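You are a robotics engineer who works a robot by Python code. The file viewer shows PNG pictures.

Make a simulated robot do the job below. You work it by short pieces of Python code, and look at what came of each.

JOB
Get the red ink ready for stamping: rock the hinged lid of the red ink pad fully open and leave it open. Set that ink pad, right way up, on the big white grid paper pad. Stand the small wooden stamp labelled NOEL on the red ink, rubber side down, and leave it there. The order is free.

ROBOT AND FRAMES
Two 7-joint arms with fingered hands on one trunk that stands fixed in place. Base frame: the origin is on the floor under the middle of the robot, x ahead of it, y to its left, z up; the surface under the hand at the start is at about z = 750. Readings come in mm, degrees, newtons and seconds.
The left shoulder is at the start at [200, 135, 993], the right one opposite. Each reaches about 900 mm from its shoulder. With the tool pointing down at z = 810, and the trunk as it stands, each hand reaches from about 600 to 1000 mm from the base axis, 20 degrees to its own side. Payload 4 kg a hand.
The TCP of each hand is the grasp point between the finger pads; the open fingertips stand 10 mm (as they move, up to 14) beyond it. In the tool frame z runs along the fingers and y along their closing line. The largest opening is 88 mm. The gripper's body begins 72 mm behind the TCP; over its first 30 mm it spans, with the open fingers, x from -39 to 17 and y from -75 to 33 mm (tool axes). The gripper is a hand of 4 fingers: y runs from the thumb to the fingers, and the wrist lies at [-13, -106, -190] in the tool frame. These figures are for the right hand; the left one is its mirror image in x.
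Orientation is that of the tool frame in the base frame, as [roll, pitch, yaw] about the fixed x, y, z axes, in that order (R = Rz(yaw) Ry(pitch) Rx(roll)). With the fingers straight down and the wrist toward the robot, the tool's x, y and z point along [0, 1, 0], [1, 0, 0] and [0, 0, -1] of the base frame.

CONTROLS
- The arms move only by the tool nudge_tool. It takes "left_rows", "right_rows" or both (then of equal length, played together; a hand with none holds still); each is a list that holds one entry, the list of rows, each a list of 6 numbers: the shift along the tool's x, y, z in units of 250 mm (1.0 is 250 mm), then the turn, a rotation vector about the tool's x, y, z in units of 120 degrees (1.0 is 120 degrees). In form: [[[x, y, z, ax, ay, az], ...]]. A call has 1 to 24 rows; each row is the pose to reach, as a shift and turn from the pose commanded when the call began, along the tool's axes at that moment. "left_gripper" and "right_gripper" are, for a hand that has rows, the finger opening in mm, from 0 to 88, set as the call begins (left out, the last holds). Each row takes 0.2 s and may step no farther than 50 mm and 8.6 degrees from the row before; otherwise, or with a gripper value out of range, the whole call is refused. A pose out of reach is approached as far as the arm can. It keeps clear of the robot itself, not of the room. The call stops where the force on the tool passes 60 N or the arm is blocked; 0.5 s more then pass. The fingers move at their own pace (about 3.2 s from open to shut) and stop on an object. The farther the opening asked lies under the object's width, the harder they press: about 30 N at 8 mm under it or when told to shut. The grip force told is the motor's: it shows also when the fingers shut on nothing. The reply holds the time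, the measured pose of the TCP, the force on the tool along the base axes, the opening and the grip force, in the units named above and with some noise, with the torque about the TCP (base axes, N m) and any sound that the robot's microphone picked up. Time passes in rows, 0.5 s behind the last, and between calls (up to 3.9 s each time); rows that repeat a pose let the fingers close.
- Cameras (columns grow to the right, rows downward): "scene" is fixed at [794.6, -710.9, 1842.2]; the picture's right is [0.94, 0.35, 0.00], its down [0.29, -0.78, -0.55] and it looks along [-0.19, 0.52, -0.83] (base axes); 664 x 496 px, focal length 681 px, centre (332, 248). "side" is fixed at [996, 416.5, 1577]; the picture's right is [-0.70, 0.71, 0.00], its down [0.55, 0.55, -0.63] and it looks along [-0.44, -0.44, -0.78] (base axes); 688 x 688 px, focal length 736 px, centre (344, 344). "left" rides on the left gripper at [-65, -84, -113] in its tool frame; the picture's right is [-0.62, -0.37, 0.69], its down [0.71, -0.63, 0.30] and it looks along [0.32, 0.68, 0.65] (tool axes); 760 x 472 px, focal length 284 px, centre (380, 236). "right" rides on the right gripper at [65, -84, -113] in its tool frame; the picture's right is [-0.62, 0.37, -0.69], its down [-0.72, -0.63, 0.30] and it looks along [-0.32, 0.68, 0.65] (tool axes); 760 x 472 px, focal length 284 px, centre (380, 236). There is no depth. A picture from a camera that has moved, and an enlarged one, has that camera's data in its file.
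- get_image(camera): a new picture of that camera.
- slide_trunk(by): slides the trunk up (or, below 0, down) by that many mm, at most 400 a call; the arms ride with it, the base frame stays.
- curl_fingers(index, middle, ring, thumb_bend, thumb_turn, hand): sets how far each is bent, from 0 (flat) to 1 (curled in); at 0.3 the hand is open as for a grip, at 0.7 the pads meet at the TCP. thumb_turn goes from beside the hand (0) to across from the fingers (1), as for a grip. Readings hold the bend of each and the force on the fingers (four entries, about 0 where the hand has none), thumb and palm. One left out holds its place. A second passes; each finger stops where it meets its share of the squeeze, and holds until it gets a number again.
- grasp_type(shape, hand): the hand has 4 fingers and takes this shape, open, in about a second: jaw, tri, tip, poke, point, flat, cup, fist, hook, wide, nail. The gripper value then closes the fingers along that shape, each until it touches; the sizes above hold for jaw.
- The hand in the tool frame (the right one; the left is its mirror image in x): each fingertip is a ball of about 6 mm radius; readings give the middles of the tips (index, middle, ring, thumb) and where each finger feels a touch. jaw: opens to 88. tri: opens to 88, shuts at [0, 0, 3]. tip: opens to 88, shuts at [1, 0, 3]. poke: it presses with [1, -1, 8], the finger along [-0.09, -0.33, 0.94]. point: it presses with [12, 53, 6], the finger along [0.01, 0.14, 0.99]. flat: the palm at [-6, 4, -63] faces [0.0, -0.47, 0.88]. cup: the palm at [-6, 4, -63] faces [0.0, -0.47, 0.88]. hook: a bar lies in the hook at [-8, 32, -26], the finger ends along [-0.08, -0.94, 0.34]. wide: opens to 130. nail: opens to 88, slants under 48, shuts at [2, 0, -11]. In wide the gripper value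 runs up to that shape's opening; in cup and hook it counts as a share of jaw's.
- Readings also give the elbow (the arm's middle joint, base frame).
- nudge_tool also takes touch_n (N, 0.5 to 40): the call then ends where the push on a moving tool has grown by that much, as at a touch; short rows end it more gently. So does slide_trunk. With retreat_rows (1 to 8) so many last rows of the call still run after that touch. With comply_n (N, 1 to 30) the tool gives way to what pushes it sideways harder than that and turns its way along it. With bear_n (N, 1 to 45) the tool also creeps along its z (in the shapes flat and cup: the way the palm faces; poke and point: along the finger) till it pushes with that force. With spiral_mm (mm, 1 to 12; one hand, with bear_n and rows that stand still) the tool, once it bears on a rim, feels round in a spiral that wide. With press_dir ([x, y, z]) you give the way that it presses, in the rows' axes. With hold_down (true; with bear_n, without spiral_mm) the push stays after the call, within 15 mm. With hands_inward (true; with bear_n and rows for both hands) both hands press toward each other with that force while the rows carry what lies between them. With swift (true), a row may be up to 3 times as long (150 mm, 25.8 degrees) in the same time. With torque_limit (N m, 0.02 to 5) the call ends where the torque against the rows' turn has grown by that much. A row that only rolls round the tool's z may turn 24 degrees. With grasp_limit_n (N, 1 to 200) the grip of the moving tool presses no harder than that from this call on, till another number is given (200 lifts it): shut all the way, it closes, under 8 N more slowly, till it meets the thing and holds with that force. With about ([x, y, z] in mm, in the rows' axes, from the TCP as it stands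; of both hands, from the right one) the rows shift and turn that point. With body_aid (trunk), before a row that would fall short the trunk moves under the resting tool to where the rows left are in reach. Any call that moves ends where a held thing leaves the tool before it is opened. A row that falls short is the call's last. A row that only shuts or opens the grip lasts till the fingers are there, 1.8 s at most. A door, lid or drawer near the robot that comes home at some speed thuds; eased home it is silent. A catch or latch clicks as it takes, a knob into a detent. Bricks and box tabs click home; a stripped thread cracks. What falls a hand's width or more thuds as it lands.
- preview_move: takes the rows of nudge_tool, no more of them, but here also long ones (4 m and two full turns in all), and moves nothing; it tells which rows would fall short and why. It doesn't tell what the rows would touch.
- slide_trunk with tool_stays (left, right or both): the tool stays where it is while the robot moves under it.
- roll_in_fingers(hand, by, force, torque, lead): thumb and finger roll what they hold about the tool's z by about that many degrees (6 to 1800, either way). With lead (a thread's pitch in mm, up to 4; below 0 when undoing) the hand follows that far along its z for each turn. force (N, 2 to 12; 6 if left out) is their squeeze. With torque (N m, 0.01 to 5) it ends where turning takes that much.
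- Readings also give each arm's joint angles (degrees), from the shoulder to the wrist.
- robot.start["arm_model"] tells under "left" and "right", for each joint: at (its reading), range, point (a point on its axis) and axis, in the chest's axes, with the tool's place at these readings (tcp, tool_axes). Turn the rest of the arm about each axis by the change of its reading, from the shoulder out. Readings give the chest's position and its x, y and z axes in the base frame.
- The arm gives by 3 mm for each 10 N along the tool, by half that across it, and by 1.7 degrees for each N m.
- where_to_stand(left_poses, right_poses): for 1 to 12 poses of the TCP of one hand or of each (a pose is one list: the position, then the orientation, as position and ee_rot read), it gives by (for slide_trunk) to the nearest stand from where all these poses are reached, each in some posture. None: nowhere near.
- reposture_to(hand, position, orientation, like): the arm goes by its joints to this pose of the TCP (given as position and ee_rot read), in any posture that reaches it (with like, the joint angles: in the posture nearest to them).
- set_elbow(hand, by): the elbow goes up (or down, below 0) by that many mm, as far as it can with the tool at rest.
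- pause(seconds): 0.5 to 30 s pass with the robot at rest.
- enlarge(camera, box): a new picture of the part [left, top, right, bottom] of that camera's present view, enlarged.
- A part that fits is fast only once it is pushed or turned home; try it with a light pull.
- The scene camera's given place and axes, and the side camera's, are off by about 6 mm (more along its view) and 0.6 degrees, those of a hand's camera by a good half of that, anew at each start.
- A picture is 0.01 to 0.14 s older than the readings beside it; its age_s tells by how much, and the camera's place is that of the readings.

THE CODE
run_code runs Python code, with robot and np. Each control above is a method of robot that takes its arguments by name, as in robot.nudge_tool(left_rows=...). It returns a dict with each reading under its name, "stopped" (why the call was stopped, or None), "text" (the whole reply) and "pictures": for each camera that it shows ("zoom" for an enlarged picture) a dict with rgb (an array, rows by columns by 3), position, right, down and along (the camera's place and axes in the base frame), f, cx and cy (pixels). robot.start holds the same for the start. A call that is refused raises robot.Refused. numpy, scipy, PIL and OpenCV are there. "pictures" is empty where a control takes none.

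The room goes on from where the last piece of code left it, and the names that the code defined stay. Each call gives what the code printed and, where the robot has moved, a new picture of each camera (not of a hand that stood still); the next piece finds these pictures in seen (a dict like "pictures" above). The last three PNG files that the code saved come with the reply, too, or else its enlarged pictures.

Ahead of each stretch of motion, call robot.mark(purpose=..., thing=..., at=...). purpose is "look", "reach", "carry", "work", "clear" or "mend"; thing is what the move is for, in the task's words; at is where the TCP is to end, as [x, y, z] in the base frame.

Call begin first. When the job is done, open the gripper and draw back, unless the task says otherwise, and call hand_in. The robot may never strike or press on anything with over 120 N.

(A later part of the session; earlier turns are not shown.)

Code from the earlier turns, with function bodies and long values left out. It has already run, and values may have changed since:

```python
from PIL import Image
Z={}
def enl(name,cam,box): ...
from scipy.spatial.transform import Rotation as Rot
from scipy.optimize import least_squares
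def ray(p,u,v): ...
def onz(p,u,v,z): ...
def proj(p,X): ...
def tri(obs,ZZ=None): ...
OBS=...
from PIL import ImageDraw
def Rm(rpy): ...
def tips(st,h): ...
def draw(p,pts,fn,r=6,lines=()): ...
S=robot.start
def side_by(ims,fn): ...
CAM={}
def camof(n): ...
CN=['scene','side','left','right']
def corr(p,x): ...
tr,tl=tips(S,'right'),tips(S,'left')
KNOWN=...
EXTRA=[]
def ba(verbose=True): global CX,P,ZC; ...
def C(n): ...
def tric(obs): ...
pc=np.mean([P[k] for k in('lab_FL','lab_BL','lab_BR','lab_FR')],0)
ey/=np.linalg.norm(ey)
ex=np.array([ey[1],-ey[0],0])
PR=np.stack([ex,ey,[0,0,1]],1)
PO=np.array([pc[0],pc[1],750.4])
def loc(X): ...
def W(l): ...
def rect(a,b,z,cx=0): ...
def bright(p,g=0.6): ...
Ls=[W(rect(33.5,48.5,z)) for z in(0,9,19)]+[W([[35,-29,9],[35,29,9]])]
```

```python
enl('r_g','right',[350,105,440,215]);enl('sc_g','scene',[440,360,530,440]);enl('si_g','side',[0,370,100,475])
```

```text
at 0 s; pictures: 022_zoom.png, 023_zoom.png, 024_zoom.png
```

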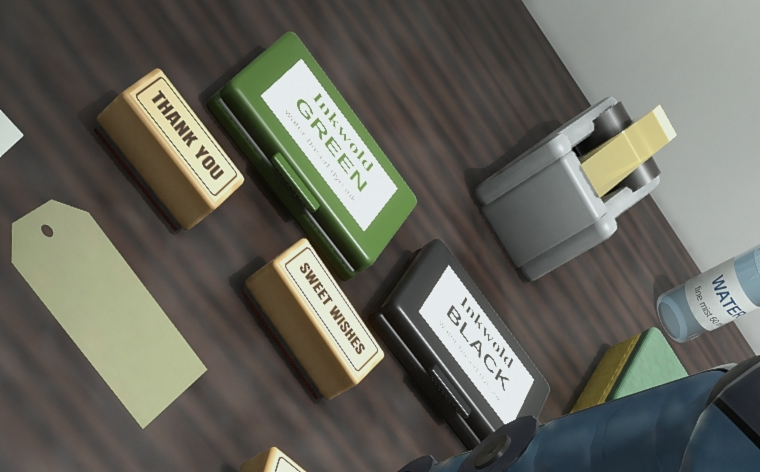

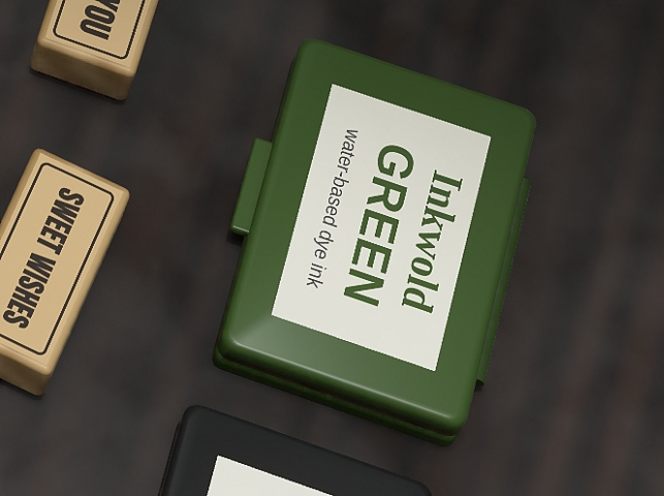

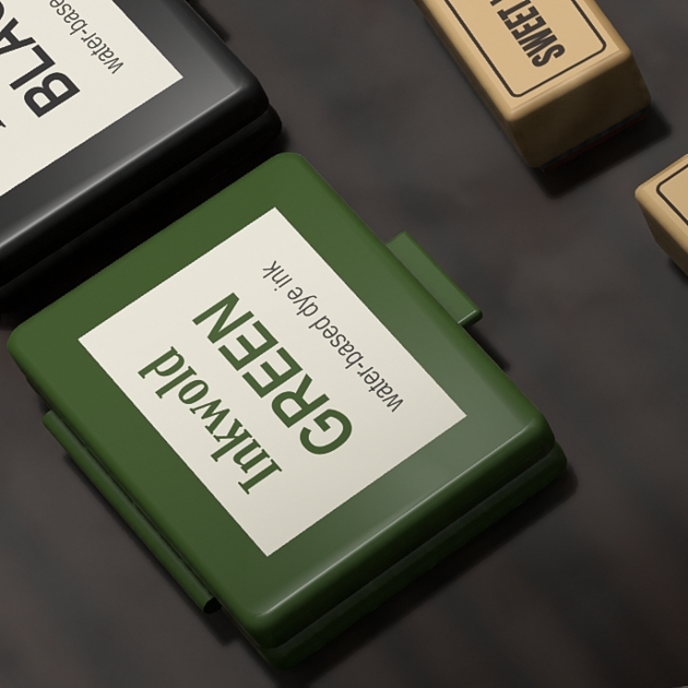

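```python
import cv2
def ortho(p,x0,x1,y0,y1,z,s=2,grid=50):
    xs=np.arange(x1,x0,-1/s);ys=np.arange(y1,y0,-1/s)
    X,Y=np.meshgrid(xs,ys,indexing='ij');uv=proj(p,np.stack([X,Y,np.full_like(X,z)],-1)).astype(np.float32)
    im=Image.fromarray(cv2.remap(p['rgb'].astype(np.uint8),uv[...,0]-.5,uv[...,1]-.5,cv2.INTER_CUBIC));d=ImageDraw.Draw(im)
    if grid:
        for x in range(int(np.ceil(x0/grid)*grid),int(x1),grid): d.line([(0,(x1-x)*s),(im.size[0],(x1-x)*s)],fill=(255,160,0));d.text((2,(x1-x)*s),str(x),fill=(255,0,255))
        for y in range(int(np.ceil(y0/grid)*grid),int(y1),grid): d.line([((y1-y)*s,0),((y1-y)*s,im.size[1])],fill=(255,160,0));d.text(((y1-y)*s+2,2),str(y),fill=(255,0,255))
    return im
enl('sc_mid','scene',[290,130,600,430])
ortho(C('sc_mid'),490,980,-340,320,756,2).save('a.png')
enl('sc_lamp','scene',[480,20,664,130]);enl('l_lamp','left',[90,0,420,150])
Image.fromarray(Z['sc_lamp']['rgb']).save('b.png');Image.fromarray(Z['l_lamp']['rgb']).save('c.png')
sc=[tric(o) for o in({'r_st':(328,288),'sc_st':(224,169),'si_st':(448,266)},{'r_st':(383,119),'sc_st':(422,188),'si_st':(307,407)},{'r_st':(488,204),'sc_st':(414,320),'si_st':(196,353)},{'r_st':(442,376),'sc_st':(213,302),'si_st':(336,212)})]
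for s_ in sc: print(s_)
```

```text
(array([ 700.44, -282.14,  773.33]), [0.2, 0.1, 0.1])
(array([ 738.95, -272.43,  773.38]), [0.6, 0.4, 0.3])
(array([ 745.85, -298.81,  772.95]), [0.6, 0.2, 0.5])
(array([ 707.28, -309.09,  772.93]), [0.3, 0.1, 0.2])
at 0 s; pictures: a.png, b.png, c.png
```

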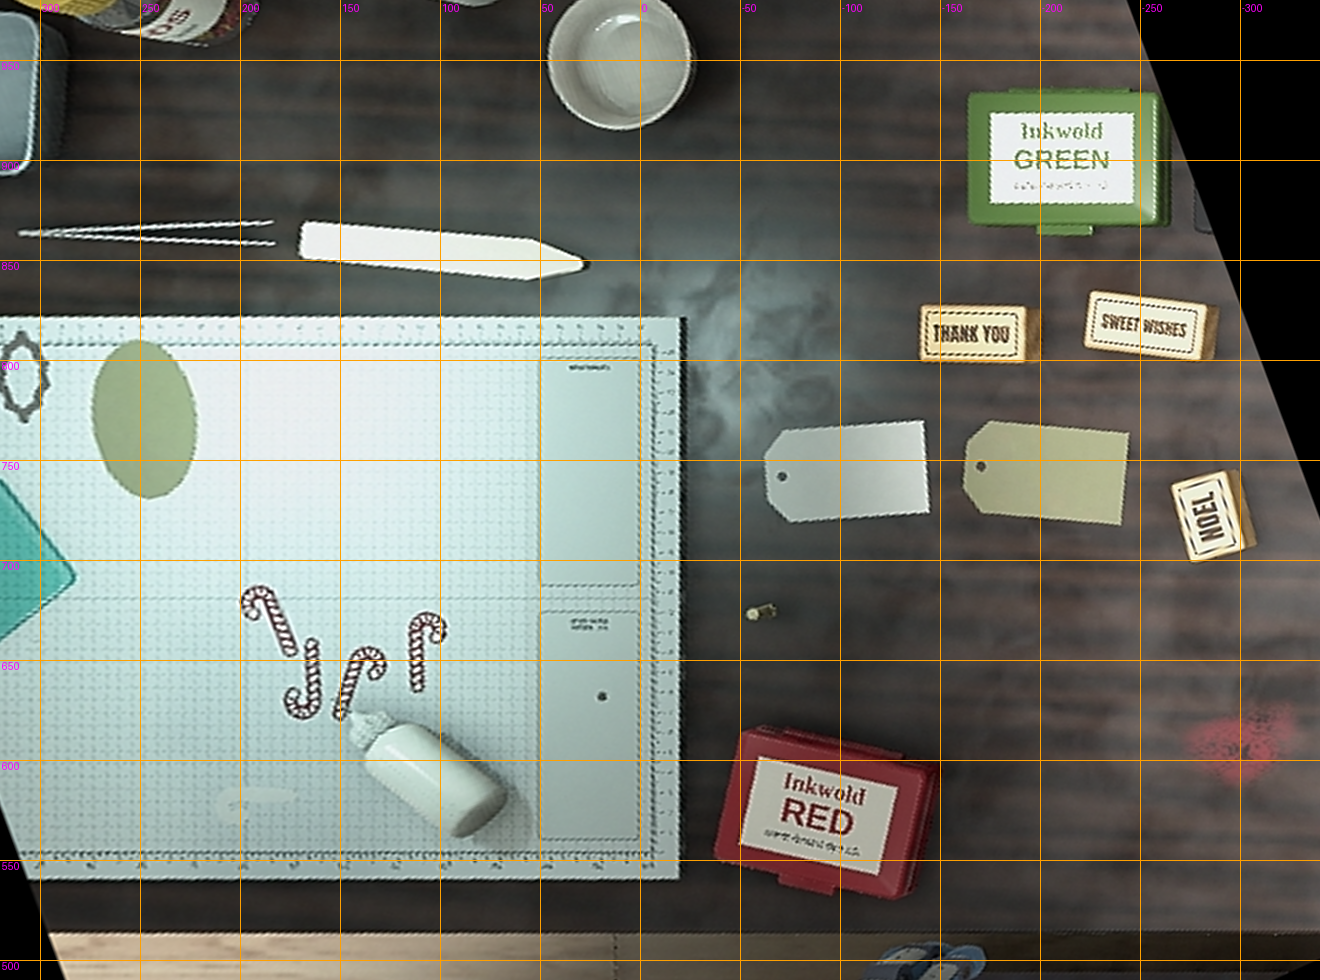

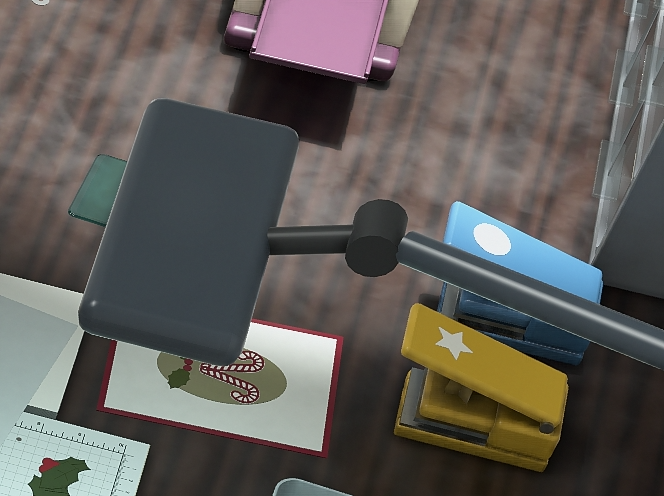

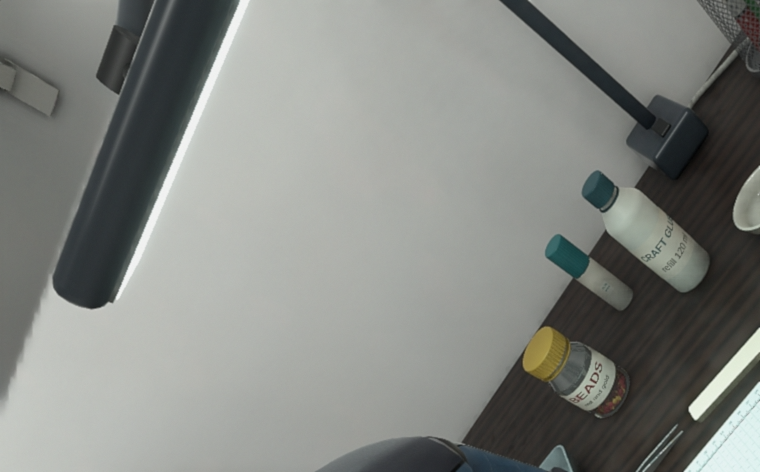

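```python
for o in ({'sc_lamp':(155,100),'side':(395,450)},{'sc_lamp':(297,130),'side':(333,508)},{'sc_lamp':(85,305),'side':(262,338)},{'sc_lamp':(245,335),'side':(198,385)}): print('lamp',tric(o))
R0=Rm(S['right_ee_rot']);p0=np.array(S['right_position'])
def tool(X): return (X-p0)@R0
for k,o in {'tip':{'r_t':(325,300),'si_rh':(565,318),'sc_rh':(150,209)},'bolt':{'r_t':(405,168),'si_rh':(566,278)},'ipj':{'r_t':(455,215),'si_rh':(540,272)},'mcp':{'right':(407,346),'si_rh':(505,192)},'meta':{'right':(465,310),'si_rh':(485,130)},
 'idx_dip':{'r_f':(272,146),'si_rh':(263,497)},'idx_pip':{'r_f':(386,106),'si_rh':(283,408)},'idxtip':{'r_f':(250,195),'si_rh':(227,541)}}.items():
    X,e=tric(o);print(k,tool(X),e)
def Rh(psi,pitch=0,roll=0):
    # psi: heading of tool y; pitch: fingers swing forward
    B=np.array([[0,1,0],[1,0,0],[0,0,-1.]]).T
    return Rot.from_euler('z',psi,degrees=True).as_matrix()@Rot.from_euler('x',roll,degrees=True).as_matrix()@Rot.from_euler('y',-pitch,degrees=True).as_matrix()@B
def rpy(R): return Rot.from_matrix(R).as_euler('xyz',degrees=True)
def rel(p0,R0,p,R): return list(R0.T@(np.asarray(p)-p0)/250)+list(np.degrees(Rot.from_matrix(R0.T@R).as_rotvec())/120)
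print(Rh(0,30))
way=[(W([0,23,60]),Rh(-12.7,3)),(W([0,23,11]),Rh(-12.7,3)),(W([0,23,70]),Rh(-12.7,3)),([696,67,820],Rh(50,3)),([696,67,768],Rh(50,3)),([690,25,770],Rh(50,35)),([740,80,845],Rh(50,30)),([790,140,775],Rh(50,22)),([760,0,860],Rh(40,0)),([723,-290,830],Rh(14,0))]
print(robot.preview_move(right_rows=[[rel(p0,R0,p,R) for p,R in way]])['text'])
```

```text
lamp (array([ 771.74,  253.72, 1116.33]), [0.2, 0.2])
lamp (array([ 835.28,  254.36, 1117.4 ]), [0.5, 0.5])
lamp (array([ 770.76,  109.74, 1118.23]), [0.3, 0.3])
lamp (array([ 836.86,  111.85, 1121.54]), [0.6, 0.6])
tip [ -0.62 -51.59   1.62] [0.0, 0.1, 0.0]
bolt [  8.68 -45.66 -16.44] [0.5, 0.5]
ipj [  1.  -45.  -14.2] [0.7, 0.7]
mcp [  2.85 -35.29 -41.03] [0.0, 0.0]
meta [  7.48 -27.5  -63.15] [0.8, 0.8]
idx_dip [ 12.25  43.72 -10.56] [0.2, 0.2]
idx_pip [ 13.87  36.67 -30.32] [0.2, 0.2]
idxtip [ 5.24 49.65  1.5 ] [0.1, 0.1]
[[ 0.    0.87  0.5 ]
 [ 1.    0.    0.  ]
 [ 0.    0.5  -0.87]]
right hand would fall short: row 1, 2, 3, 4 (row 1: joint 4 at its end (1 is at the shoulder); short by 223.0 mm and 12.0 degrees; another posture of the arm reaches the last pose; with body_aid the robot looks for a place from which the rows are in reach)
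right fingertips at the last pose, as now bent (base frame): [[769.0, -274.0, 829.0], [773.0, -287.0, 828.0], [777.0, -301.0, 831.0], [674.0, -303.0, 830.0]]
at 0 s; pictures: scene, side
```

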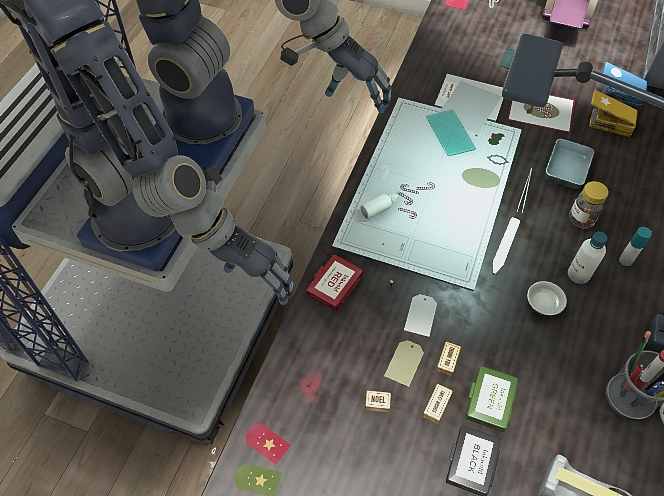

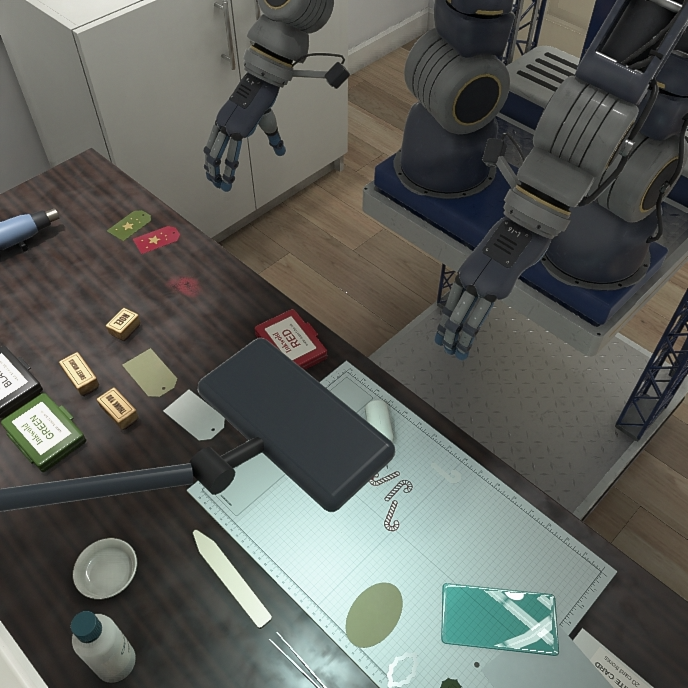

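```python
from scipy.spatial.transform import Slerp
from scipy.interpolate import PchipInterpolator, CubicSpline
ST=dict(S)
CMD={h:(np.array(S[h+'_position'],float),Rm(S[h+'_ee_rot'])) for h in('left','right')}
def meas(h,st=None):
    st=st or ST; return np.array(st[h+'_position'],float),Rm(st[h+'_ee_rot'])
def path(h,way,n,ease=(1,1),start=None):
    p0,R0=start or CMD[h]
    ps=np.array([p0]+[np.asarray(w[0],float) for w in way]);Rs=[R0]+[w[1] for w in way]
    rv=np.array([Rot.from_matrix(R0.T@R).as_rotvec() for R in Rs])
    d=np.hypot(np.linalg.norm(np.diff(ps,axis=0),axis=1),100*np.linalg.norm(np.diff(rv,axis=0),axis=1))**0.8
    s=np.concatenate([[0],np.cumsum(d)]);s/=s[-1]
    t=np.arange(1,n+1)/n
    m0,m1=[0.35 if e else 1.1 for e in ease]
    u=(t**3-2*t**2+t)*m0+(-2*t**3+3*t**2)+(t**3-t**2)*m1
    fp=PchipInterpolator(s,ps);fr=PchipInterpolator(s,rv)
    return [(fp(x),R0@Rot.from_rotvec(fr(x)).as_matrix()) for x in u]
def rows(h,poses): return [[[float(v) for v in rel(*CMD[h],p,R)] for p,R in poses]]
def steps(h,poses):
    a=[CMD[h]]+list(poses)
    return max(np.linalg.norm(a[i+1][0]-a[i][0]) for i in range(len(poses))),max(np.degrees(Rot.from_matrix(a[i][1].T@a[i+1][1]).magnitude()) for i in range(len(poses)))
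def show(r,hs=('left',)):
    print('t',r.get('clock'),'stopped',r['stopped'],'chest',r.get('chest position'),{k:v for k,v in r.items() if k not in S})
    for h in hs:
        for k in('position','ee_rot','ft_force','ft_torque','gripper_width','gripper_force','bend','finger forces','fingertips','joint angles','elbow'): print(' ',h,k,r.get(h+'_'+k))
        print('  cmd',CMD[h][0],'tips world',tips(r,h).round(1).tolist())
def go(left=None,right=None,**kw):
    a={};hs=[]
    for h,ps in(('left',left),('right',right)):
        if ps is not None: a[h+'_rows']=rows(h,ps);hs.append(h)
    r=robot.nudge_tool(**a,**kw);ST.update(r)
    for h,ps in(('left',left),('right',right)):
        if ps is not None: CMD[h]=meas(h,r) if r['stopped'] else (np.array(ps[-1][0],float),ps[-1][1])
    show(r,hs);return r
psi0=-12.7
Rg=Rh(psi0,7)
pa=path('left',[([580,10,895],Rh(-7,4)),(W([0,-23.5,50]),Rg)],11)
print(steps('left',pa));print(np.array([p for p,R in pa]))
psi1=10
PO1=np.array([700,42,756.4]);PR1=Rot.from_euler('z',psi1,degrees=True).as_matrix()
def W1(l): return PO1+np.asarray(l,float)@PR1.T
more=[(W([0,-23.5,15]),Rg),(W([0,-23.5,60]),Rg),(W1([0,-23.5,55]),Rh(psi1,7)),(W1([0,-23.5,15]),Rh(psi1,7)),(W1([-38,0,13]),Rh(psi1,35)),(W1([35,0,90]),Rh(psi1,30)),(W1([110,0,18]),Rh(psi1,22))]
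print(robot.preview_move(left_rows=rows('left',pa+more))['text'])
```

```text
(np.float64(39.01286862729674), np.float64(1.7832944031761357))
[[ 529.68  140.47  970.22]
 [ 542.23  119.89  959.57]
 [ 556.54   93.69  945.32]
 [ 569.63   63.6   928.05]
 [ 578.23   31.31  908.47]
 [ 579.99   -1.54  887.49]
 [ 579.63  -33.33  865.83]
 [ 578.26  -62.53  844.73]
 [ 575.73  -87.61  825.72]
 [ 572.56 -107.09  810.4 ]
 [ 569.89 -119.52  800.4 ]]
every row is in reach
left fingertips at the last pose, as now bent (base frame): [[855.0, 63.0, 792.0], [853.0, 77.0, 792.0], [850.0, 91.0, 794.0], [763.0, 52.0, 756.0]]
at 0 s; pictures: scene, side
```

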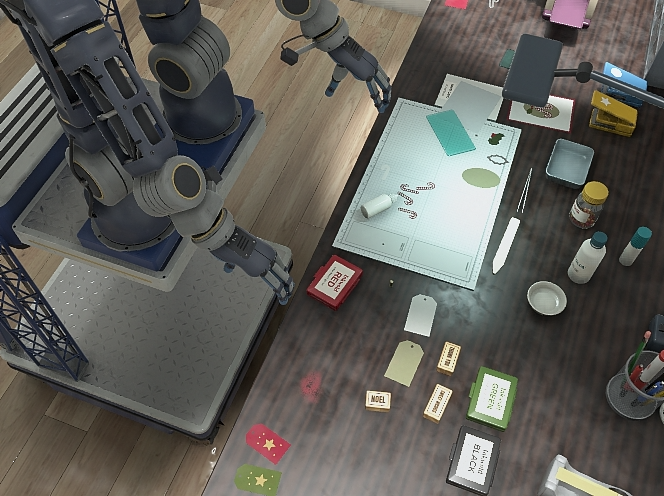

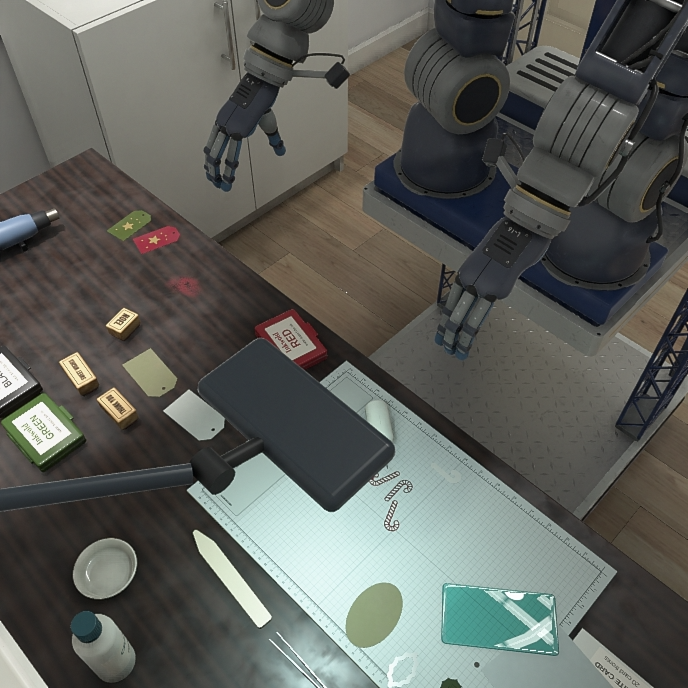

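```python
robot.mark(purpose='reach',thing='red ink pad',at=W([0,-23.5,15]).tolist())
pa=path('left',[([580,10,895],Rh(-7,4)),(W([0,-23.5,42]),Rg)],12)
r=go(left=pa,left_gripper=82)
print(r['text'])
print(loc(tips(r,'left')))
enl('r_h1','right',[70,90,270,240]);enl('sc_h1','scene',[280,215,380,315]);enl('l_h1','left',[280,170,560,420])
for n,f in(('r_h1','a.png'),('sc_h1','b.png'),('l_h1','c.png')): draw(bright(C(n),.75),tips(r,'left'),f,lines=[W(rect(22,35,19))])
```

```text
t 4.6 stopped None chest [200.9, 0.3, 991.3] {"left joints allow a turn about the tool's z of": [220.0, -60.0]}
  left position [569.2, -120.1, 792.7]
  left ee_rot [172.8, 0.1, 77.3]
  left ft_force [-0.7, -0.3, 0.4]
  left ft_torque [-0.04, -0.01, 0.03]
  left gripper_width 79.6
  left gripper_force 0.0
  left bend [0.32, 0.33, 0.33, 0.35, 0.97]
  left finger forces [0.0, 0.1, 0.0, 0.0, 0.0, 0.0]
  left fingertips [[-5.1, 47.6, 3.5], [9.2, 47.1, 3.2], [22.5, 46.7, -0.1], [0.1, -47.5, 1.6]]
  left joint angles [-2.3, 43.3, 45.4, 135.9, 49.3, -54.4, -39.0]
  left elbow [465.5, 98.2, 1237.5]
  cmd [ 569.89 -119.52  792.4 ] tips world [[614.6, -135.5, 795.2], [617.2, -121.5, 795.4], [619.3, -108.3, 798.6], [523.4, -109.7, 785.2]]
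clock: 4.6
left_position: [569.2, -120.1, 792.7]
left_ee_rot: [172.8, 0.1, 77.3]
left_ft_force: [-0.7, -0.3, 0.4]
left_ft_torque: [-0.04, -0.01, 0.03]
left_gripper_width: 79.6
left_gripper_force: 0.0
left_shape: jaw
left_bend: [0.32, 0.33, 0.33, 0.35, 0.97]
left_finger forces: [0.0, 0.1, 0.0, 0.0, 0.0, 0.0]
left_fingertips: [[-5.1, 47.6, 3.5], [9.2, 47.1, 3.2], [22.5, 46.7, -0.1], [0.1, -47.5, 1.6]]
left_joint angles: [-2.3, 43.3, 45.4, 135.9, 49.3, -54.4, -39.0]
left_elbow: [465.5, 98.2, 1237.5]
right_position: [500.9, -237.6, 949.5]
right_ee_rot: [-179.8, 0.0, 89.9]
right_ft_force: [-0.5, 0.2, -0.6]
right_ft_torque: [0.03, 0.01, -0.03]
right_gripper_width: 87.6
right_gripper_force: 0.0
right_shape: jaw
right_bend: [0.3, 0.3, 0.3, 0.3, 0.97]
right_finger forces: [0.0, 0.0, 0.0, 0.0, 0.0, 0.0]
right_fingertips: [[4.8, 50.0, 1.5], [-8.8, 50.4, 3.3], [-23.7, 50.0, -0.3], [-0.5, -49.8, 0.6]]
right_joint angles: [20.7, -8.2, -9.2, 146.4, 62.4, 18.4, -86.6]
right_elbow: [181.4, -132.8, 1355.2]
left joints allow a turn about the tool's z of: [220.0, -60.0]
trunk travel left (down, up): [-448.0, 322.0]
chest position: [200.9, 0.3, 991.3]
chest axes: [[1.0, 0.0, -0.0012], [0.0, 1.0, 0.0002], [0.0012, -0.0002, 1.0]]
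[[ 47.12 -29.31  44.8 ]
 [ 46.58 -15.01  45.01]
 [ 45.77  -1.7   48.21]
 [-47.47 -24.13  34.76]]
at 5 s; pictures: scene, left, side, a.png, b.png, c.png
```

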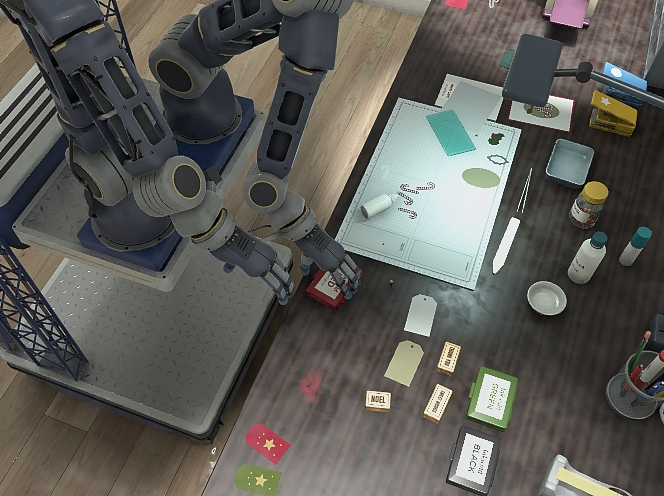

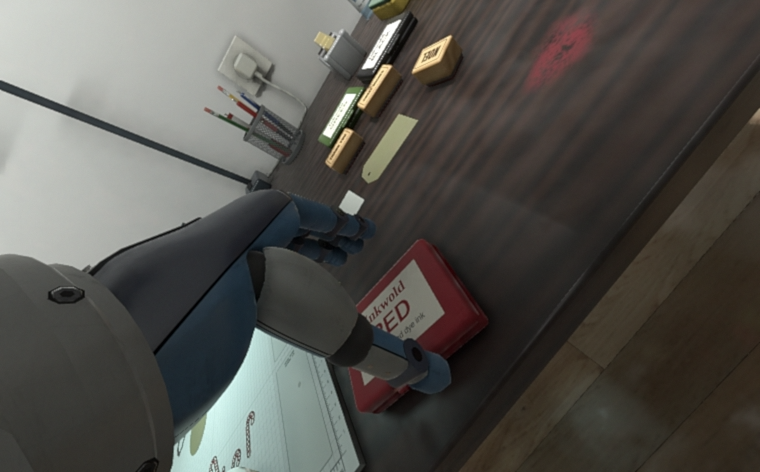

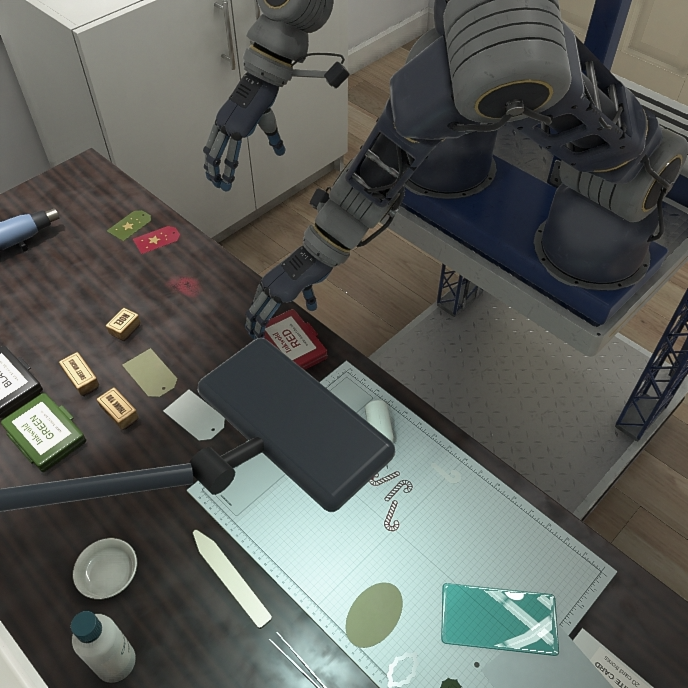

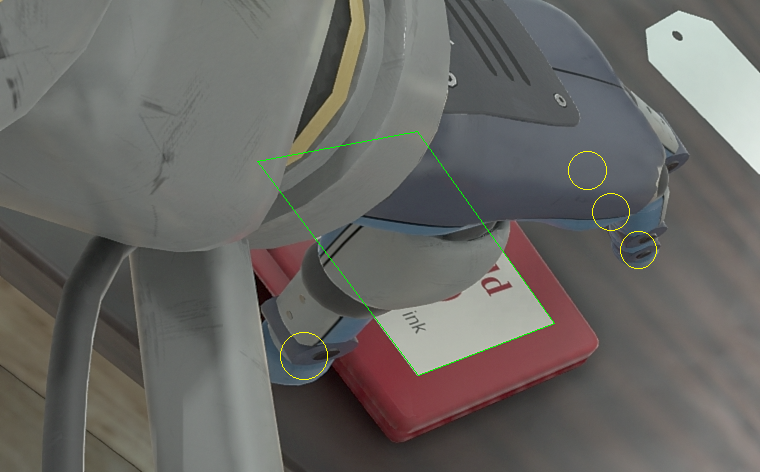

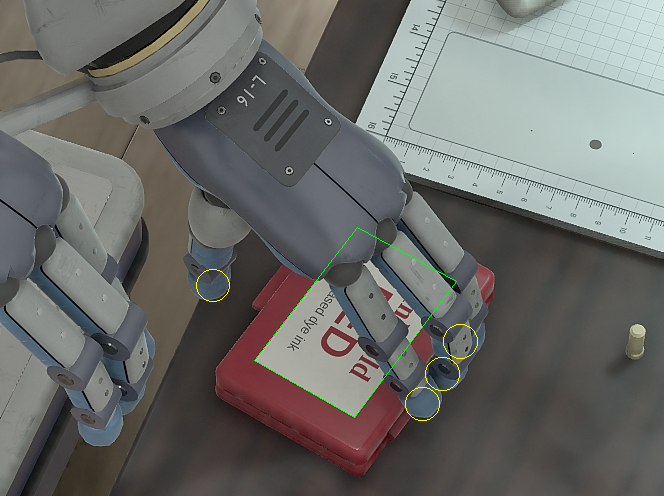

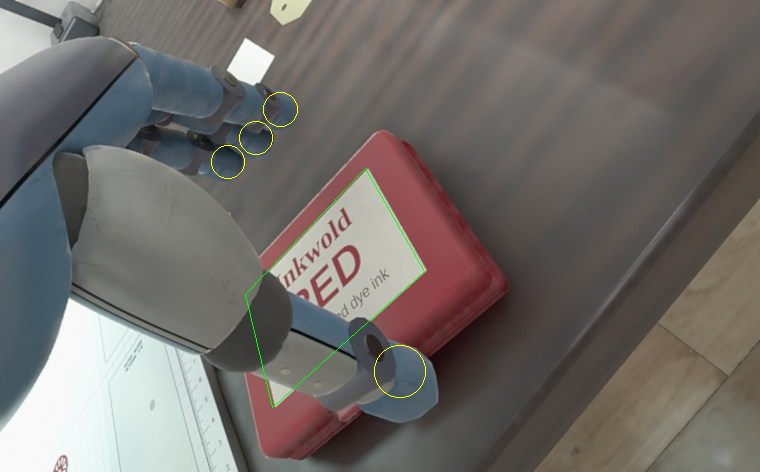

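```python
ps=[(W([0.8,-23.5,z]),Rh(psi0,pt)) for z,pt in((37,6.9),(32,6.7),(27,6.5),(22,6.3),(18,6.2),(15,6.2),(13,6.2),(11.5,6.2),(10,6.2),(12.2,6.2))]
r=go(left=ps,touch_n=2,retreat_rows=1)
print(r['text'][:400]);print(loc(tips(r,'left')))
enl('r_h1','right',[70,110,270,250]);enl('sc_h1','scene',[290,245,370,315]);enl('l_h1','left',[300,170,560,420])
for n,f in(('r_h1','a.png'),('sc_h1','b.png'),('l_h1','c.png')): draw(bright(C(n),.7),tips(r,'left'),f,lines=[W(rect(22,35,19))])
```

```text
t 7.2 stopped stopped in row 10 (left hand): the force on the tool changed by as much as was asked; the commanded pose now lies on the row's line, as far along as the tool got chest [201.0, 0.3, 991.3] {'left_touch': [None, None, None, [-0.3, -47.4, 7.7]], "left joints allow a turn about the tool's z of": [220.0, -80.0], 'stopped in row 10 (left hand)': "the force on the tool changed by as much as was asked; the commanded pose now lies on the row's line, as far along as the tool got"}
  left position [570.9, -121.2, 762.6]
  left ee_rot [173.7, -0.1, 77.3]
  left ft_force [-0.4, 0.8, 0.1]
  left ft_torque [-0.02, 0.0, -0.04]
  left gripper_width 78.9
  left gripper_force 0.0
  left bend [0.32, 0.33, 0.33, 0.36, 0.98]
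  left finger forces [0.1, 0.1, 0.0, 0.0, 0.5, 0.0]
  left fingertips [[-5.1, 47.6, 3.5], [9.2, 47.1, 3.2], [22.5, 46.7, -0.1], [0.1, -47.5, 1.6]]
  left joint angles [-4.1, 48.5, 42.8, 134.5, 46.0, -56.6, -37.4]
  left elbow [486.0, 91.1, 1212.1]
  cmd [ 570.9 -121.2  762.6] tips world [[616.3, -136.7, 764.3], [618.9, -122.6, 764.6], [621.1, -109.5, 767.9], [525.0, -110.7, 755.8]]
clock: 7.2
left_position: [570.9, -121.2, 762.6]
left_ee_rot: [173.7, -0.1, 77.3]
left_ft_force: [-0.4, 0.8, 0.1]
left_ft_torque: [-0.02, 0.0, -0.04]
left_gripper_width: 78.9
left_gripper_force: 0.0
left_shape: jaw
left_bend: [0.32, 0.33, 0.33, 0.36, 0.98]
left_finger forces: [0.1, 0.1, 0.0, 0.0, 0.5, 0.0]
left_fingertips: [[-5.1, 47.6, 3.5], [9.2, 47.1, 3.2], [22.5, 46.7, -0.1], [0.1, -47.5, 1.6]
[[ 49.05 -30.02  13.94]
 [ 48.52 -15.72  14.2 ]
 [ 47.76  -2.42  17.46]
 [-45.68 -24.8    5.4 ]]
at 7 s; pictures: scene, left, side, a.png, b.png, c.png
```

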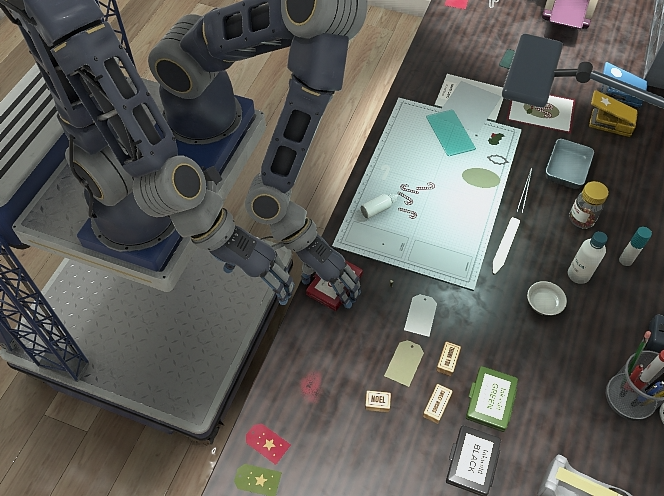

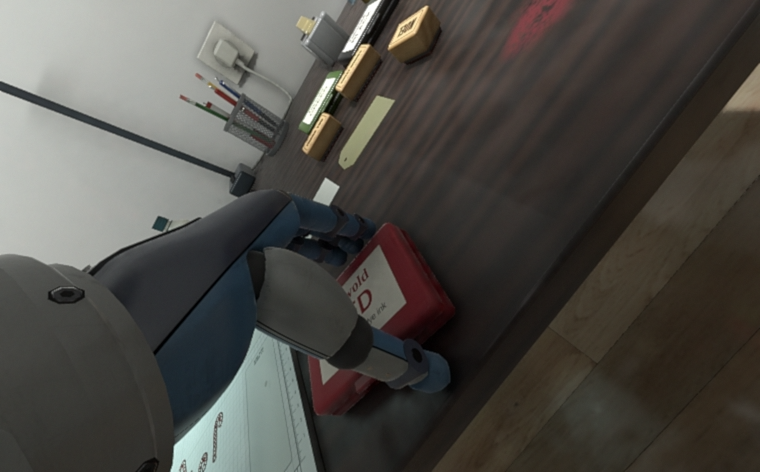

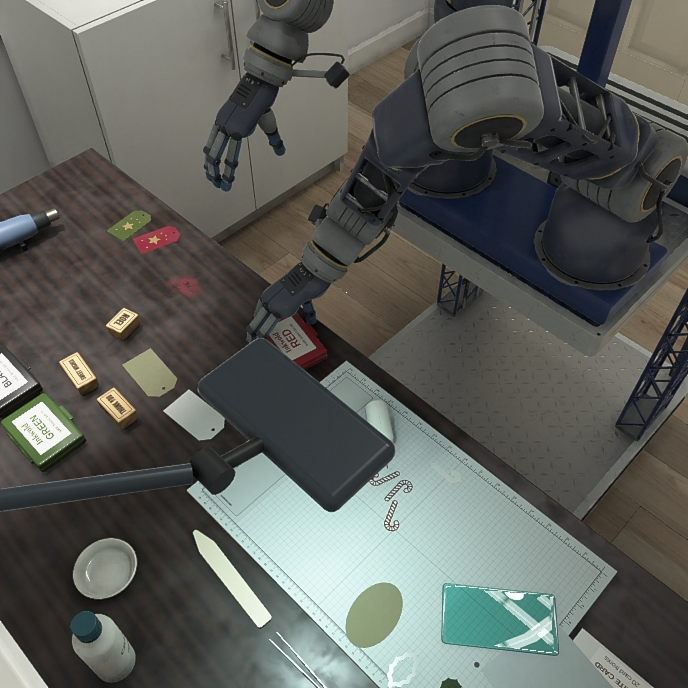

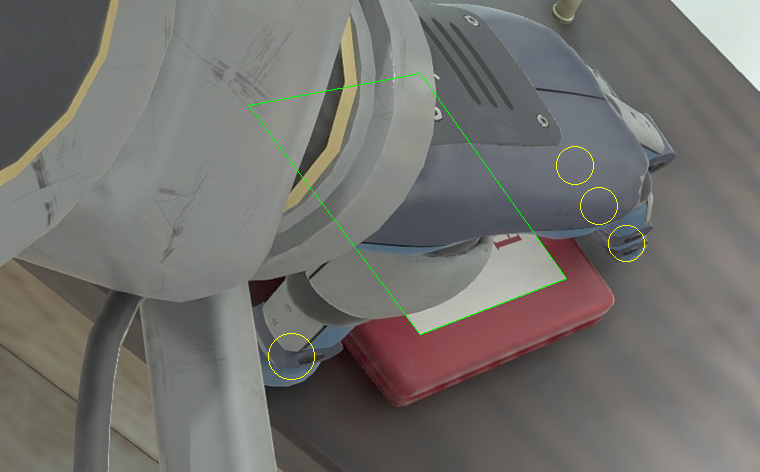

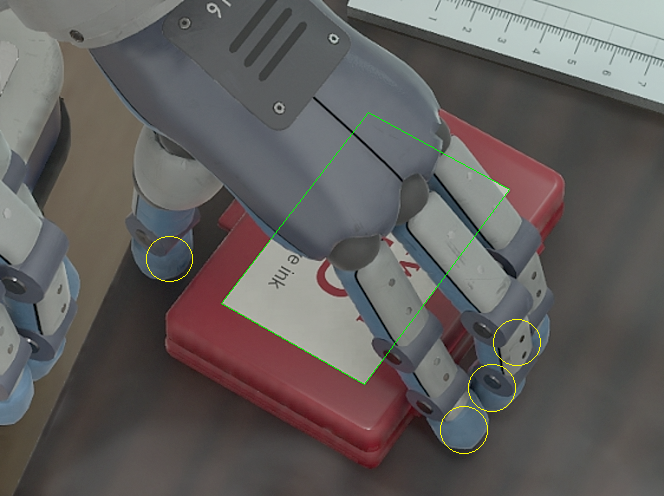

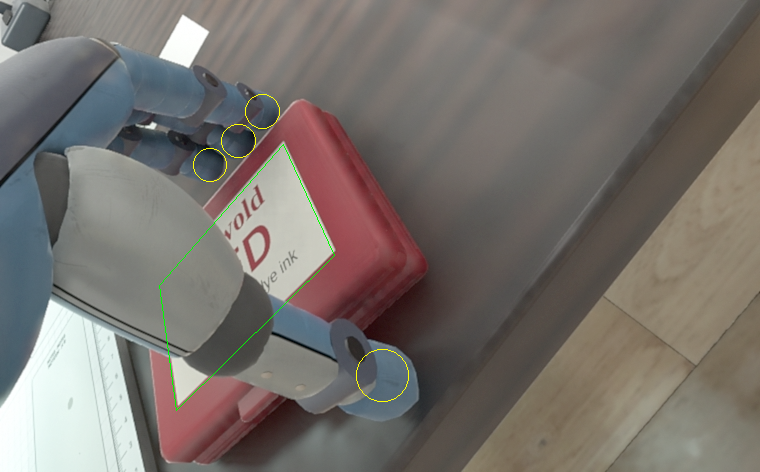

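```python
p,R=CMD['left']
r=go(left=[(p+[0,0,1.8],R)]*6,left_gripper=56,grasp_limit_n=12)
print(loc(tips(r,'left')))
def touches(r,h):
    p,R=meas(h,r);return [None if t is None else p+R@np.array(t) for t in (r.get(h+'_touch') or [None]*4)]
print([None if t is None else loc(t) for t in touches(r,'left')])
enl('si_h1','side',[240,280,340,380]);enl('sc_h1','scene',[290,245,370,315]);enl('l_h1','left',[300,170,560,420])
for n,f in(('si_h1','a.png'),('sc_h1','b.png'),('l_h1','c.png')): draw(bright(C(n),.7),tips(r,'left'),f,lines=[W(rect(22,35,19))])
```

```text
t 8.4 stopped None chest [201.0, 0.3, 991.3] {'left_mean force': [-0.08, 0.15, 0.4], 'left_touch': [[-5.7, 32.2, 3.1], [8.9, 32.4, 3.0], [23.0, 30.3, 0.5], [-1.0, -35.0, 2.6]], 'right_mean force': [-0.27, 0.02, -0.3], "left joints allow a turn about the tool's z of": [220.0, -80.0]}
  left position [570.8, -119.0, 763.4]
  left ee_rot [173.7, -0.1, 77.3]
  left ft_force [0.5, 0.0, 0.3]
  left ft_torque [0.04, 0.05, 0.01]
  left gripper_width 63.3
  left gripper_force 12.0
  left bend [0.43, 0.43, 0.44, 0.4, 0.98]
  left finger forces [5.9, 2.8, 1.9, 0.0, 10.9, 0.1]
  left fingertips [[-4.8, 35.3, 4.3], [8.5, 35.9, 2.8], [23.6, 35.8, -0.5], [-0.9, -38.3, 2.7]]
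  left joint angles [-3.9, 48.2, 42.8, 134.6, 46.0, -56.4, -37.5]
  left elbow [483.8, 88.6, 1215.4]
  cmd [ 570.9 -121.2  764.4] tips world [[604.4, -131.5, 763.0], [607.8, -118.6, 764.6], [610.6, -103.8, 767.9], [533.8, -111.6, 756.5]]
[[ 36.33 -27.59  12.59]
 [ 36.76 -14.29  14.17]
 [ 36.3    0.8   17.47]
 [-37.   -23.68   6.11]]
[array([ 33.12, -28.49,  13.44]), array([ 33.31, -13.89,  13.59]), array([30.95,  0.21, 15.87]), array([-33.73, -23.78,   6.57])]
at 8 s; pictures: scene, left, side, a.png, b.png, c.png
```

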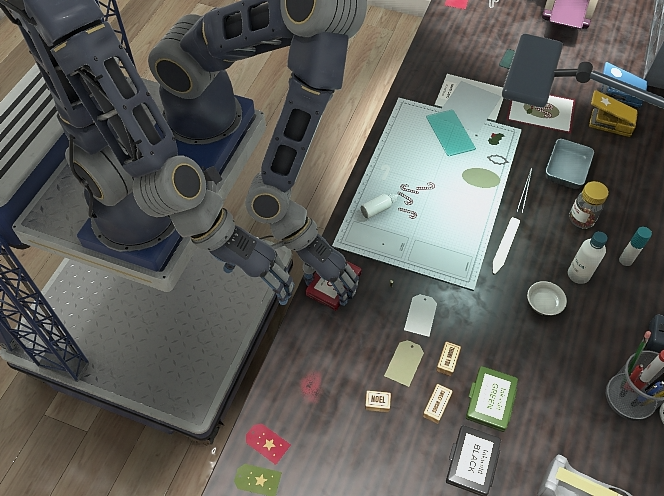

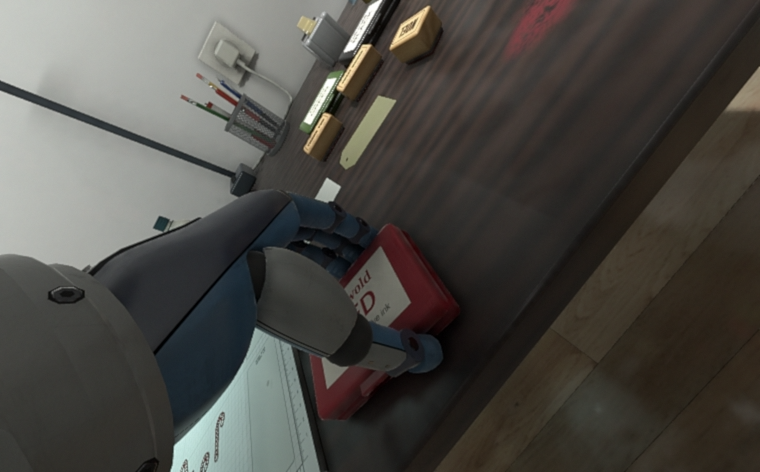

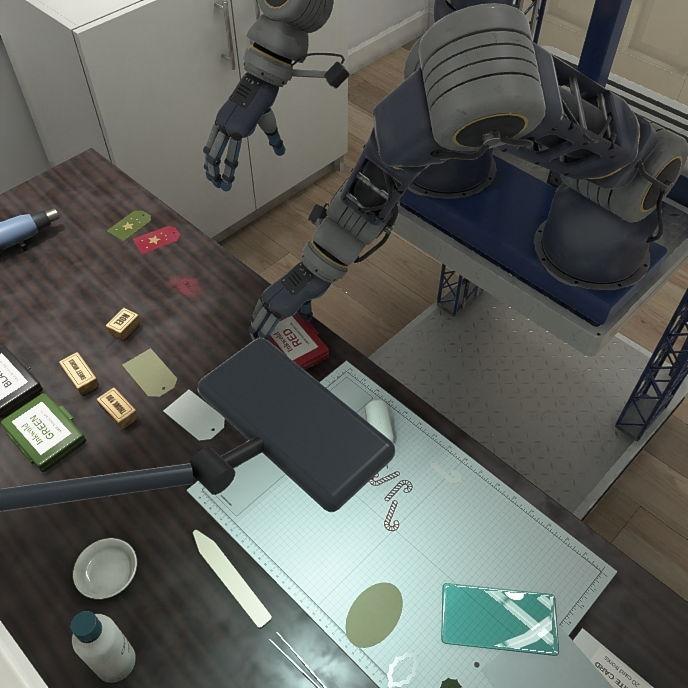

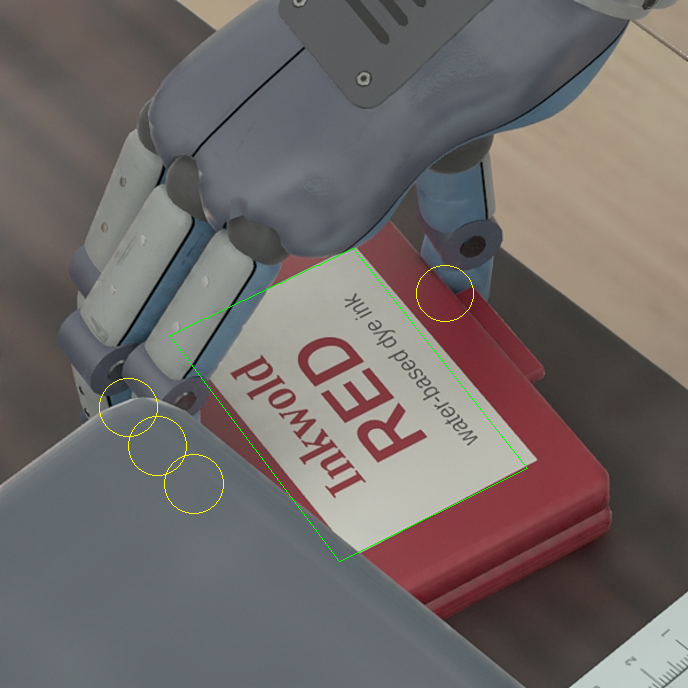

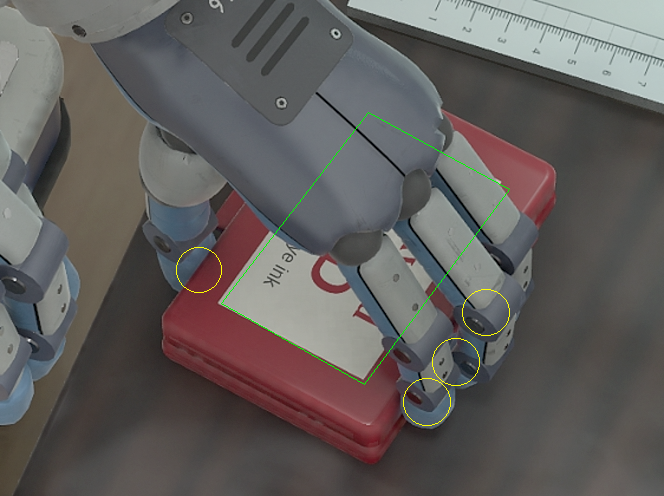

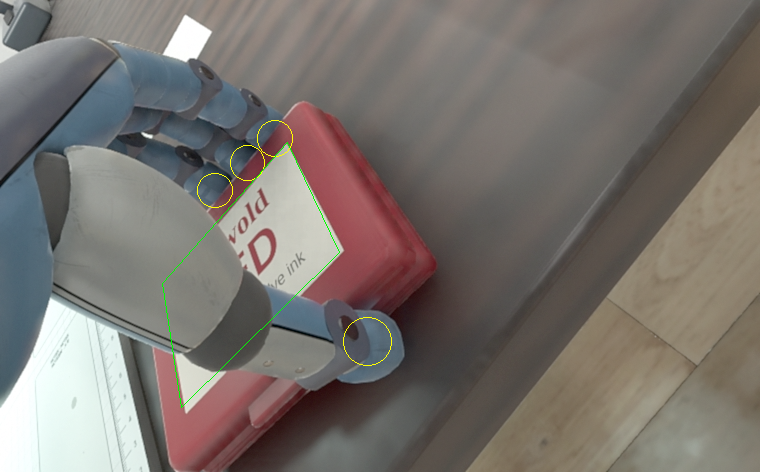

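```python
CMD['left']=(np.array([*W([0.8,-23.5,0])[:2],763.7]),Rh(psi0,6.2))
psi1=12
PO1=np.array([704,46,756.2]);PR1=Rot.from_euler('z',psi1,degrees=True).as_matrix()
Rp=Rh(psi1,6.2)
robot.mark(purpose='carry',thing='red ink pad',at=W1([1.5,-23.5,13.5]).tolist())
p,R=CMD['left']
pa=path('left',[(p+[1,1,22],R),((p+W1([1.5,-23.5,0]))/2*[1,1,0]+[0,0,812],Rh(0,6.2)),(W1([0.5,-24.5,42]),Rp),(W1([1.5,-23.5,24]),Rp)],15)
print(steps('left',pa))
r=go(left=pa)
def loc1(X): return (X-PO1)@PR1
print([None if t is None else loc1(t) for t in touches(r,'left')])
enl('r_h1','right',[60,0,280,120]);enl('sc_h1','scene',[375,185,475,285]);enl('l_h1','left',[280,170,560,440])
for n,f in(('r_h1','a.png'),('sc_h1','b.png'),('l_h1','c.png')): draw(bright(C(n),.8),tips(r,'left'),f,lines=[W1(rect(22,35,29.5)),W1(rect(33,48,0))])
```

```text
(np.float64(27.812358087472028), np.float64(3.6078895340325623))
t 11.8 stopped None chest [201.3, 0.1, 991.7] {'left_touch': [[-5.1, 31.3, 2.9], [9.4, 31.4, 2.2], [23.3, 30.7, 0.3], [-1.2, -35.1, 3.3]], "left joints allow a turn about the tool's z of": [240.0, -320.0]}
  left position [710.4, 23.1, 782.7]
  left ee_rot [174.0, 0.2, 101.9]
  left ft_force [-0.7, -0.8, -1.2]
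  left ft_torque [-0.01, -0.02, 0.02]
  left gripper_width 61.2
  left gripper_force 12.2
  left bend [0.43, 0.43, 0.44, 0.42, 0.98]
  left finger forces [5.8, 2.7, 2.2, 0.1, 10.7, 0.0]
  left fingertips [[-4.9, 35.2, 2.9], [9.2, 34.4, 3.5], [23.6, 34.4, 0.1], [-0.9, -39.3, 2.4]]
  left joint angles [9.6, 45.3, 34.5, 120.2, 56.8, -44.5, -44.7]
  left elbow [476.5, 161.4, 1223.0]
  cmd [710.35  23.33 780.2 ] tips world [[746.0, 25.6, 783.5], [742.3, 39.2, 782.8], [739.0, 53.3, 786.1], [672.6, 14.2, 776.2]]
[array([ 32.92, -28.88,  26.91]), array([ 32.97, -14.38,  27.56]), array([32.1 , -0.47, 29.33]), array([-33.07, -24.89,  19.55])]
at 12 s; pictures: scene, left, side, a.png, b.png, c.png
```

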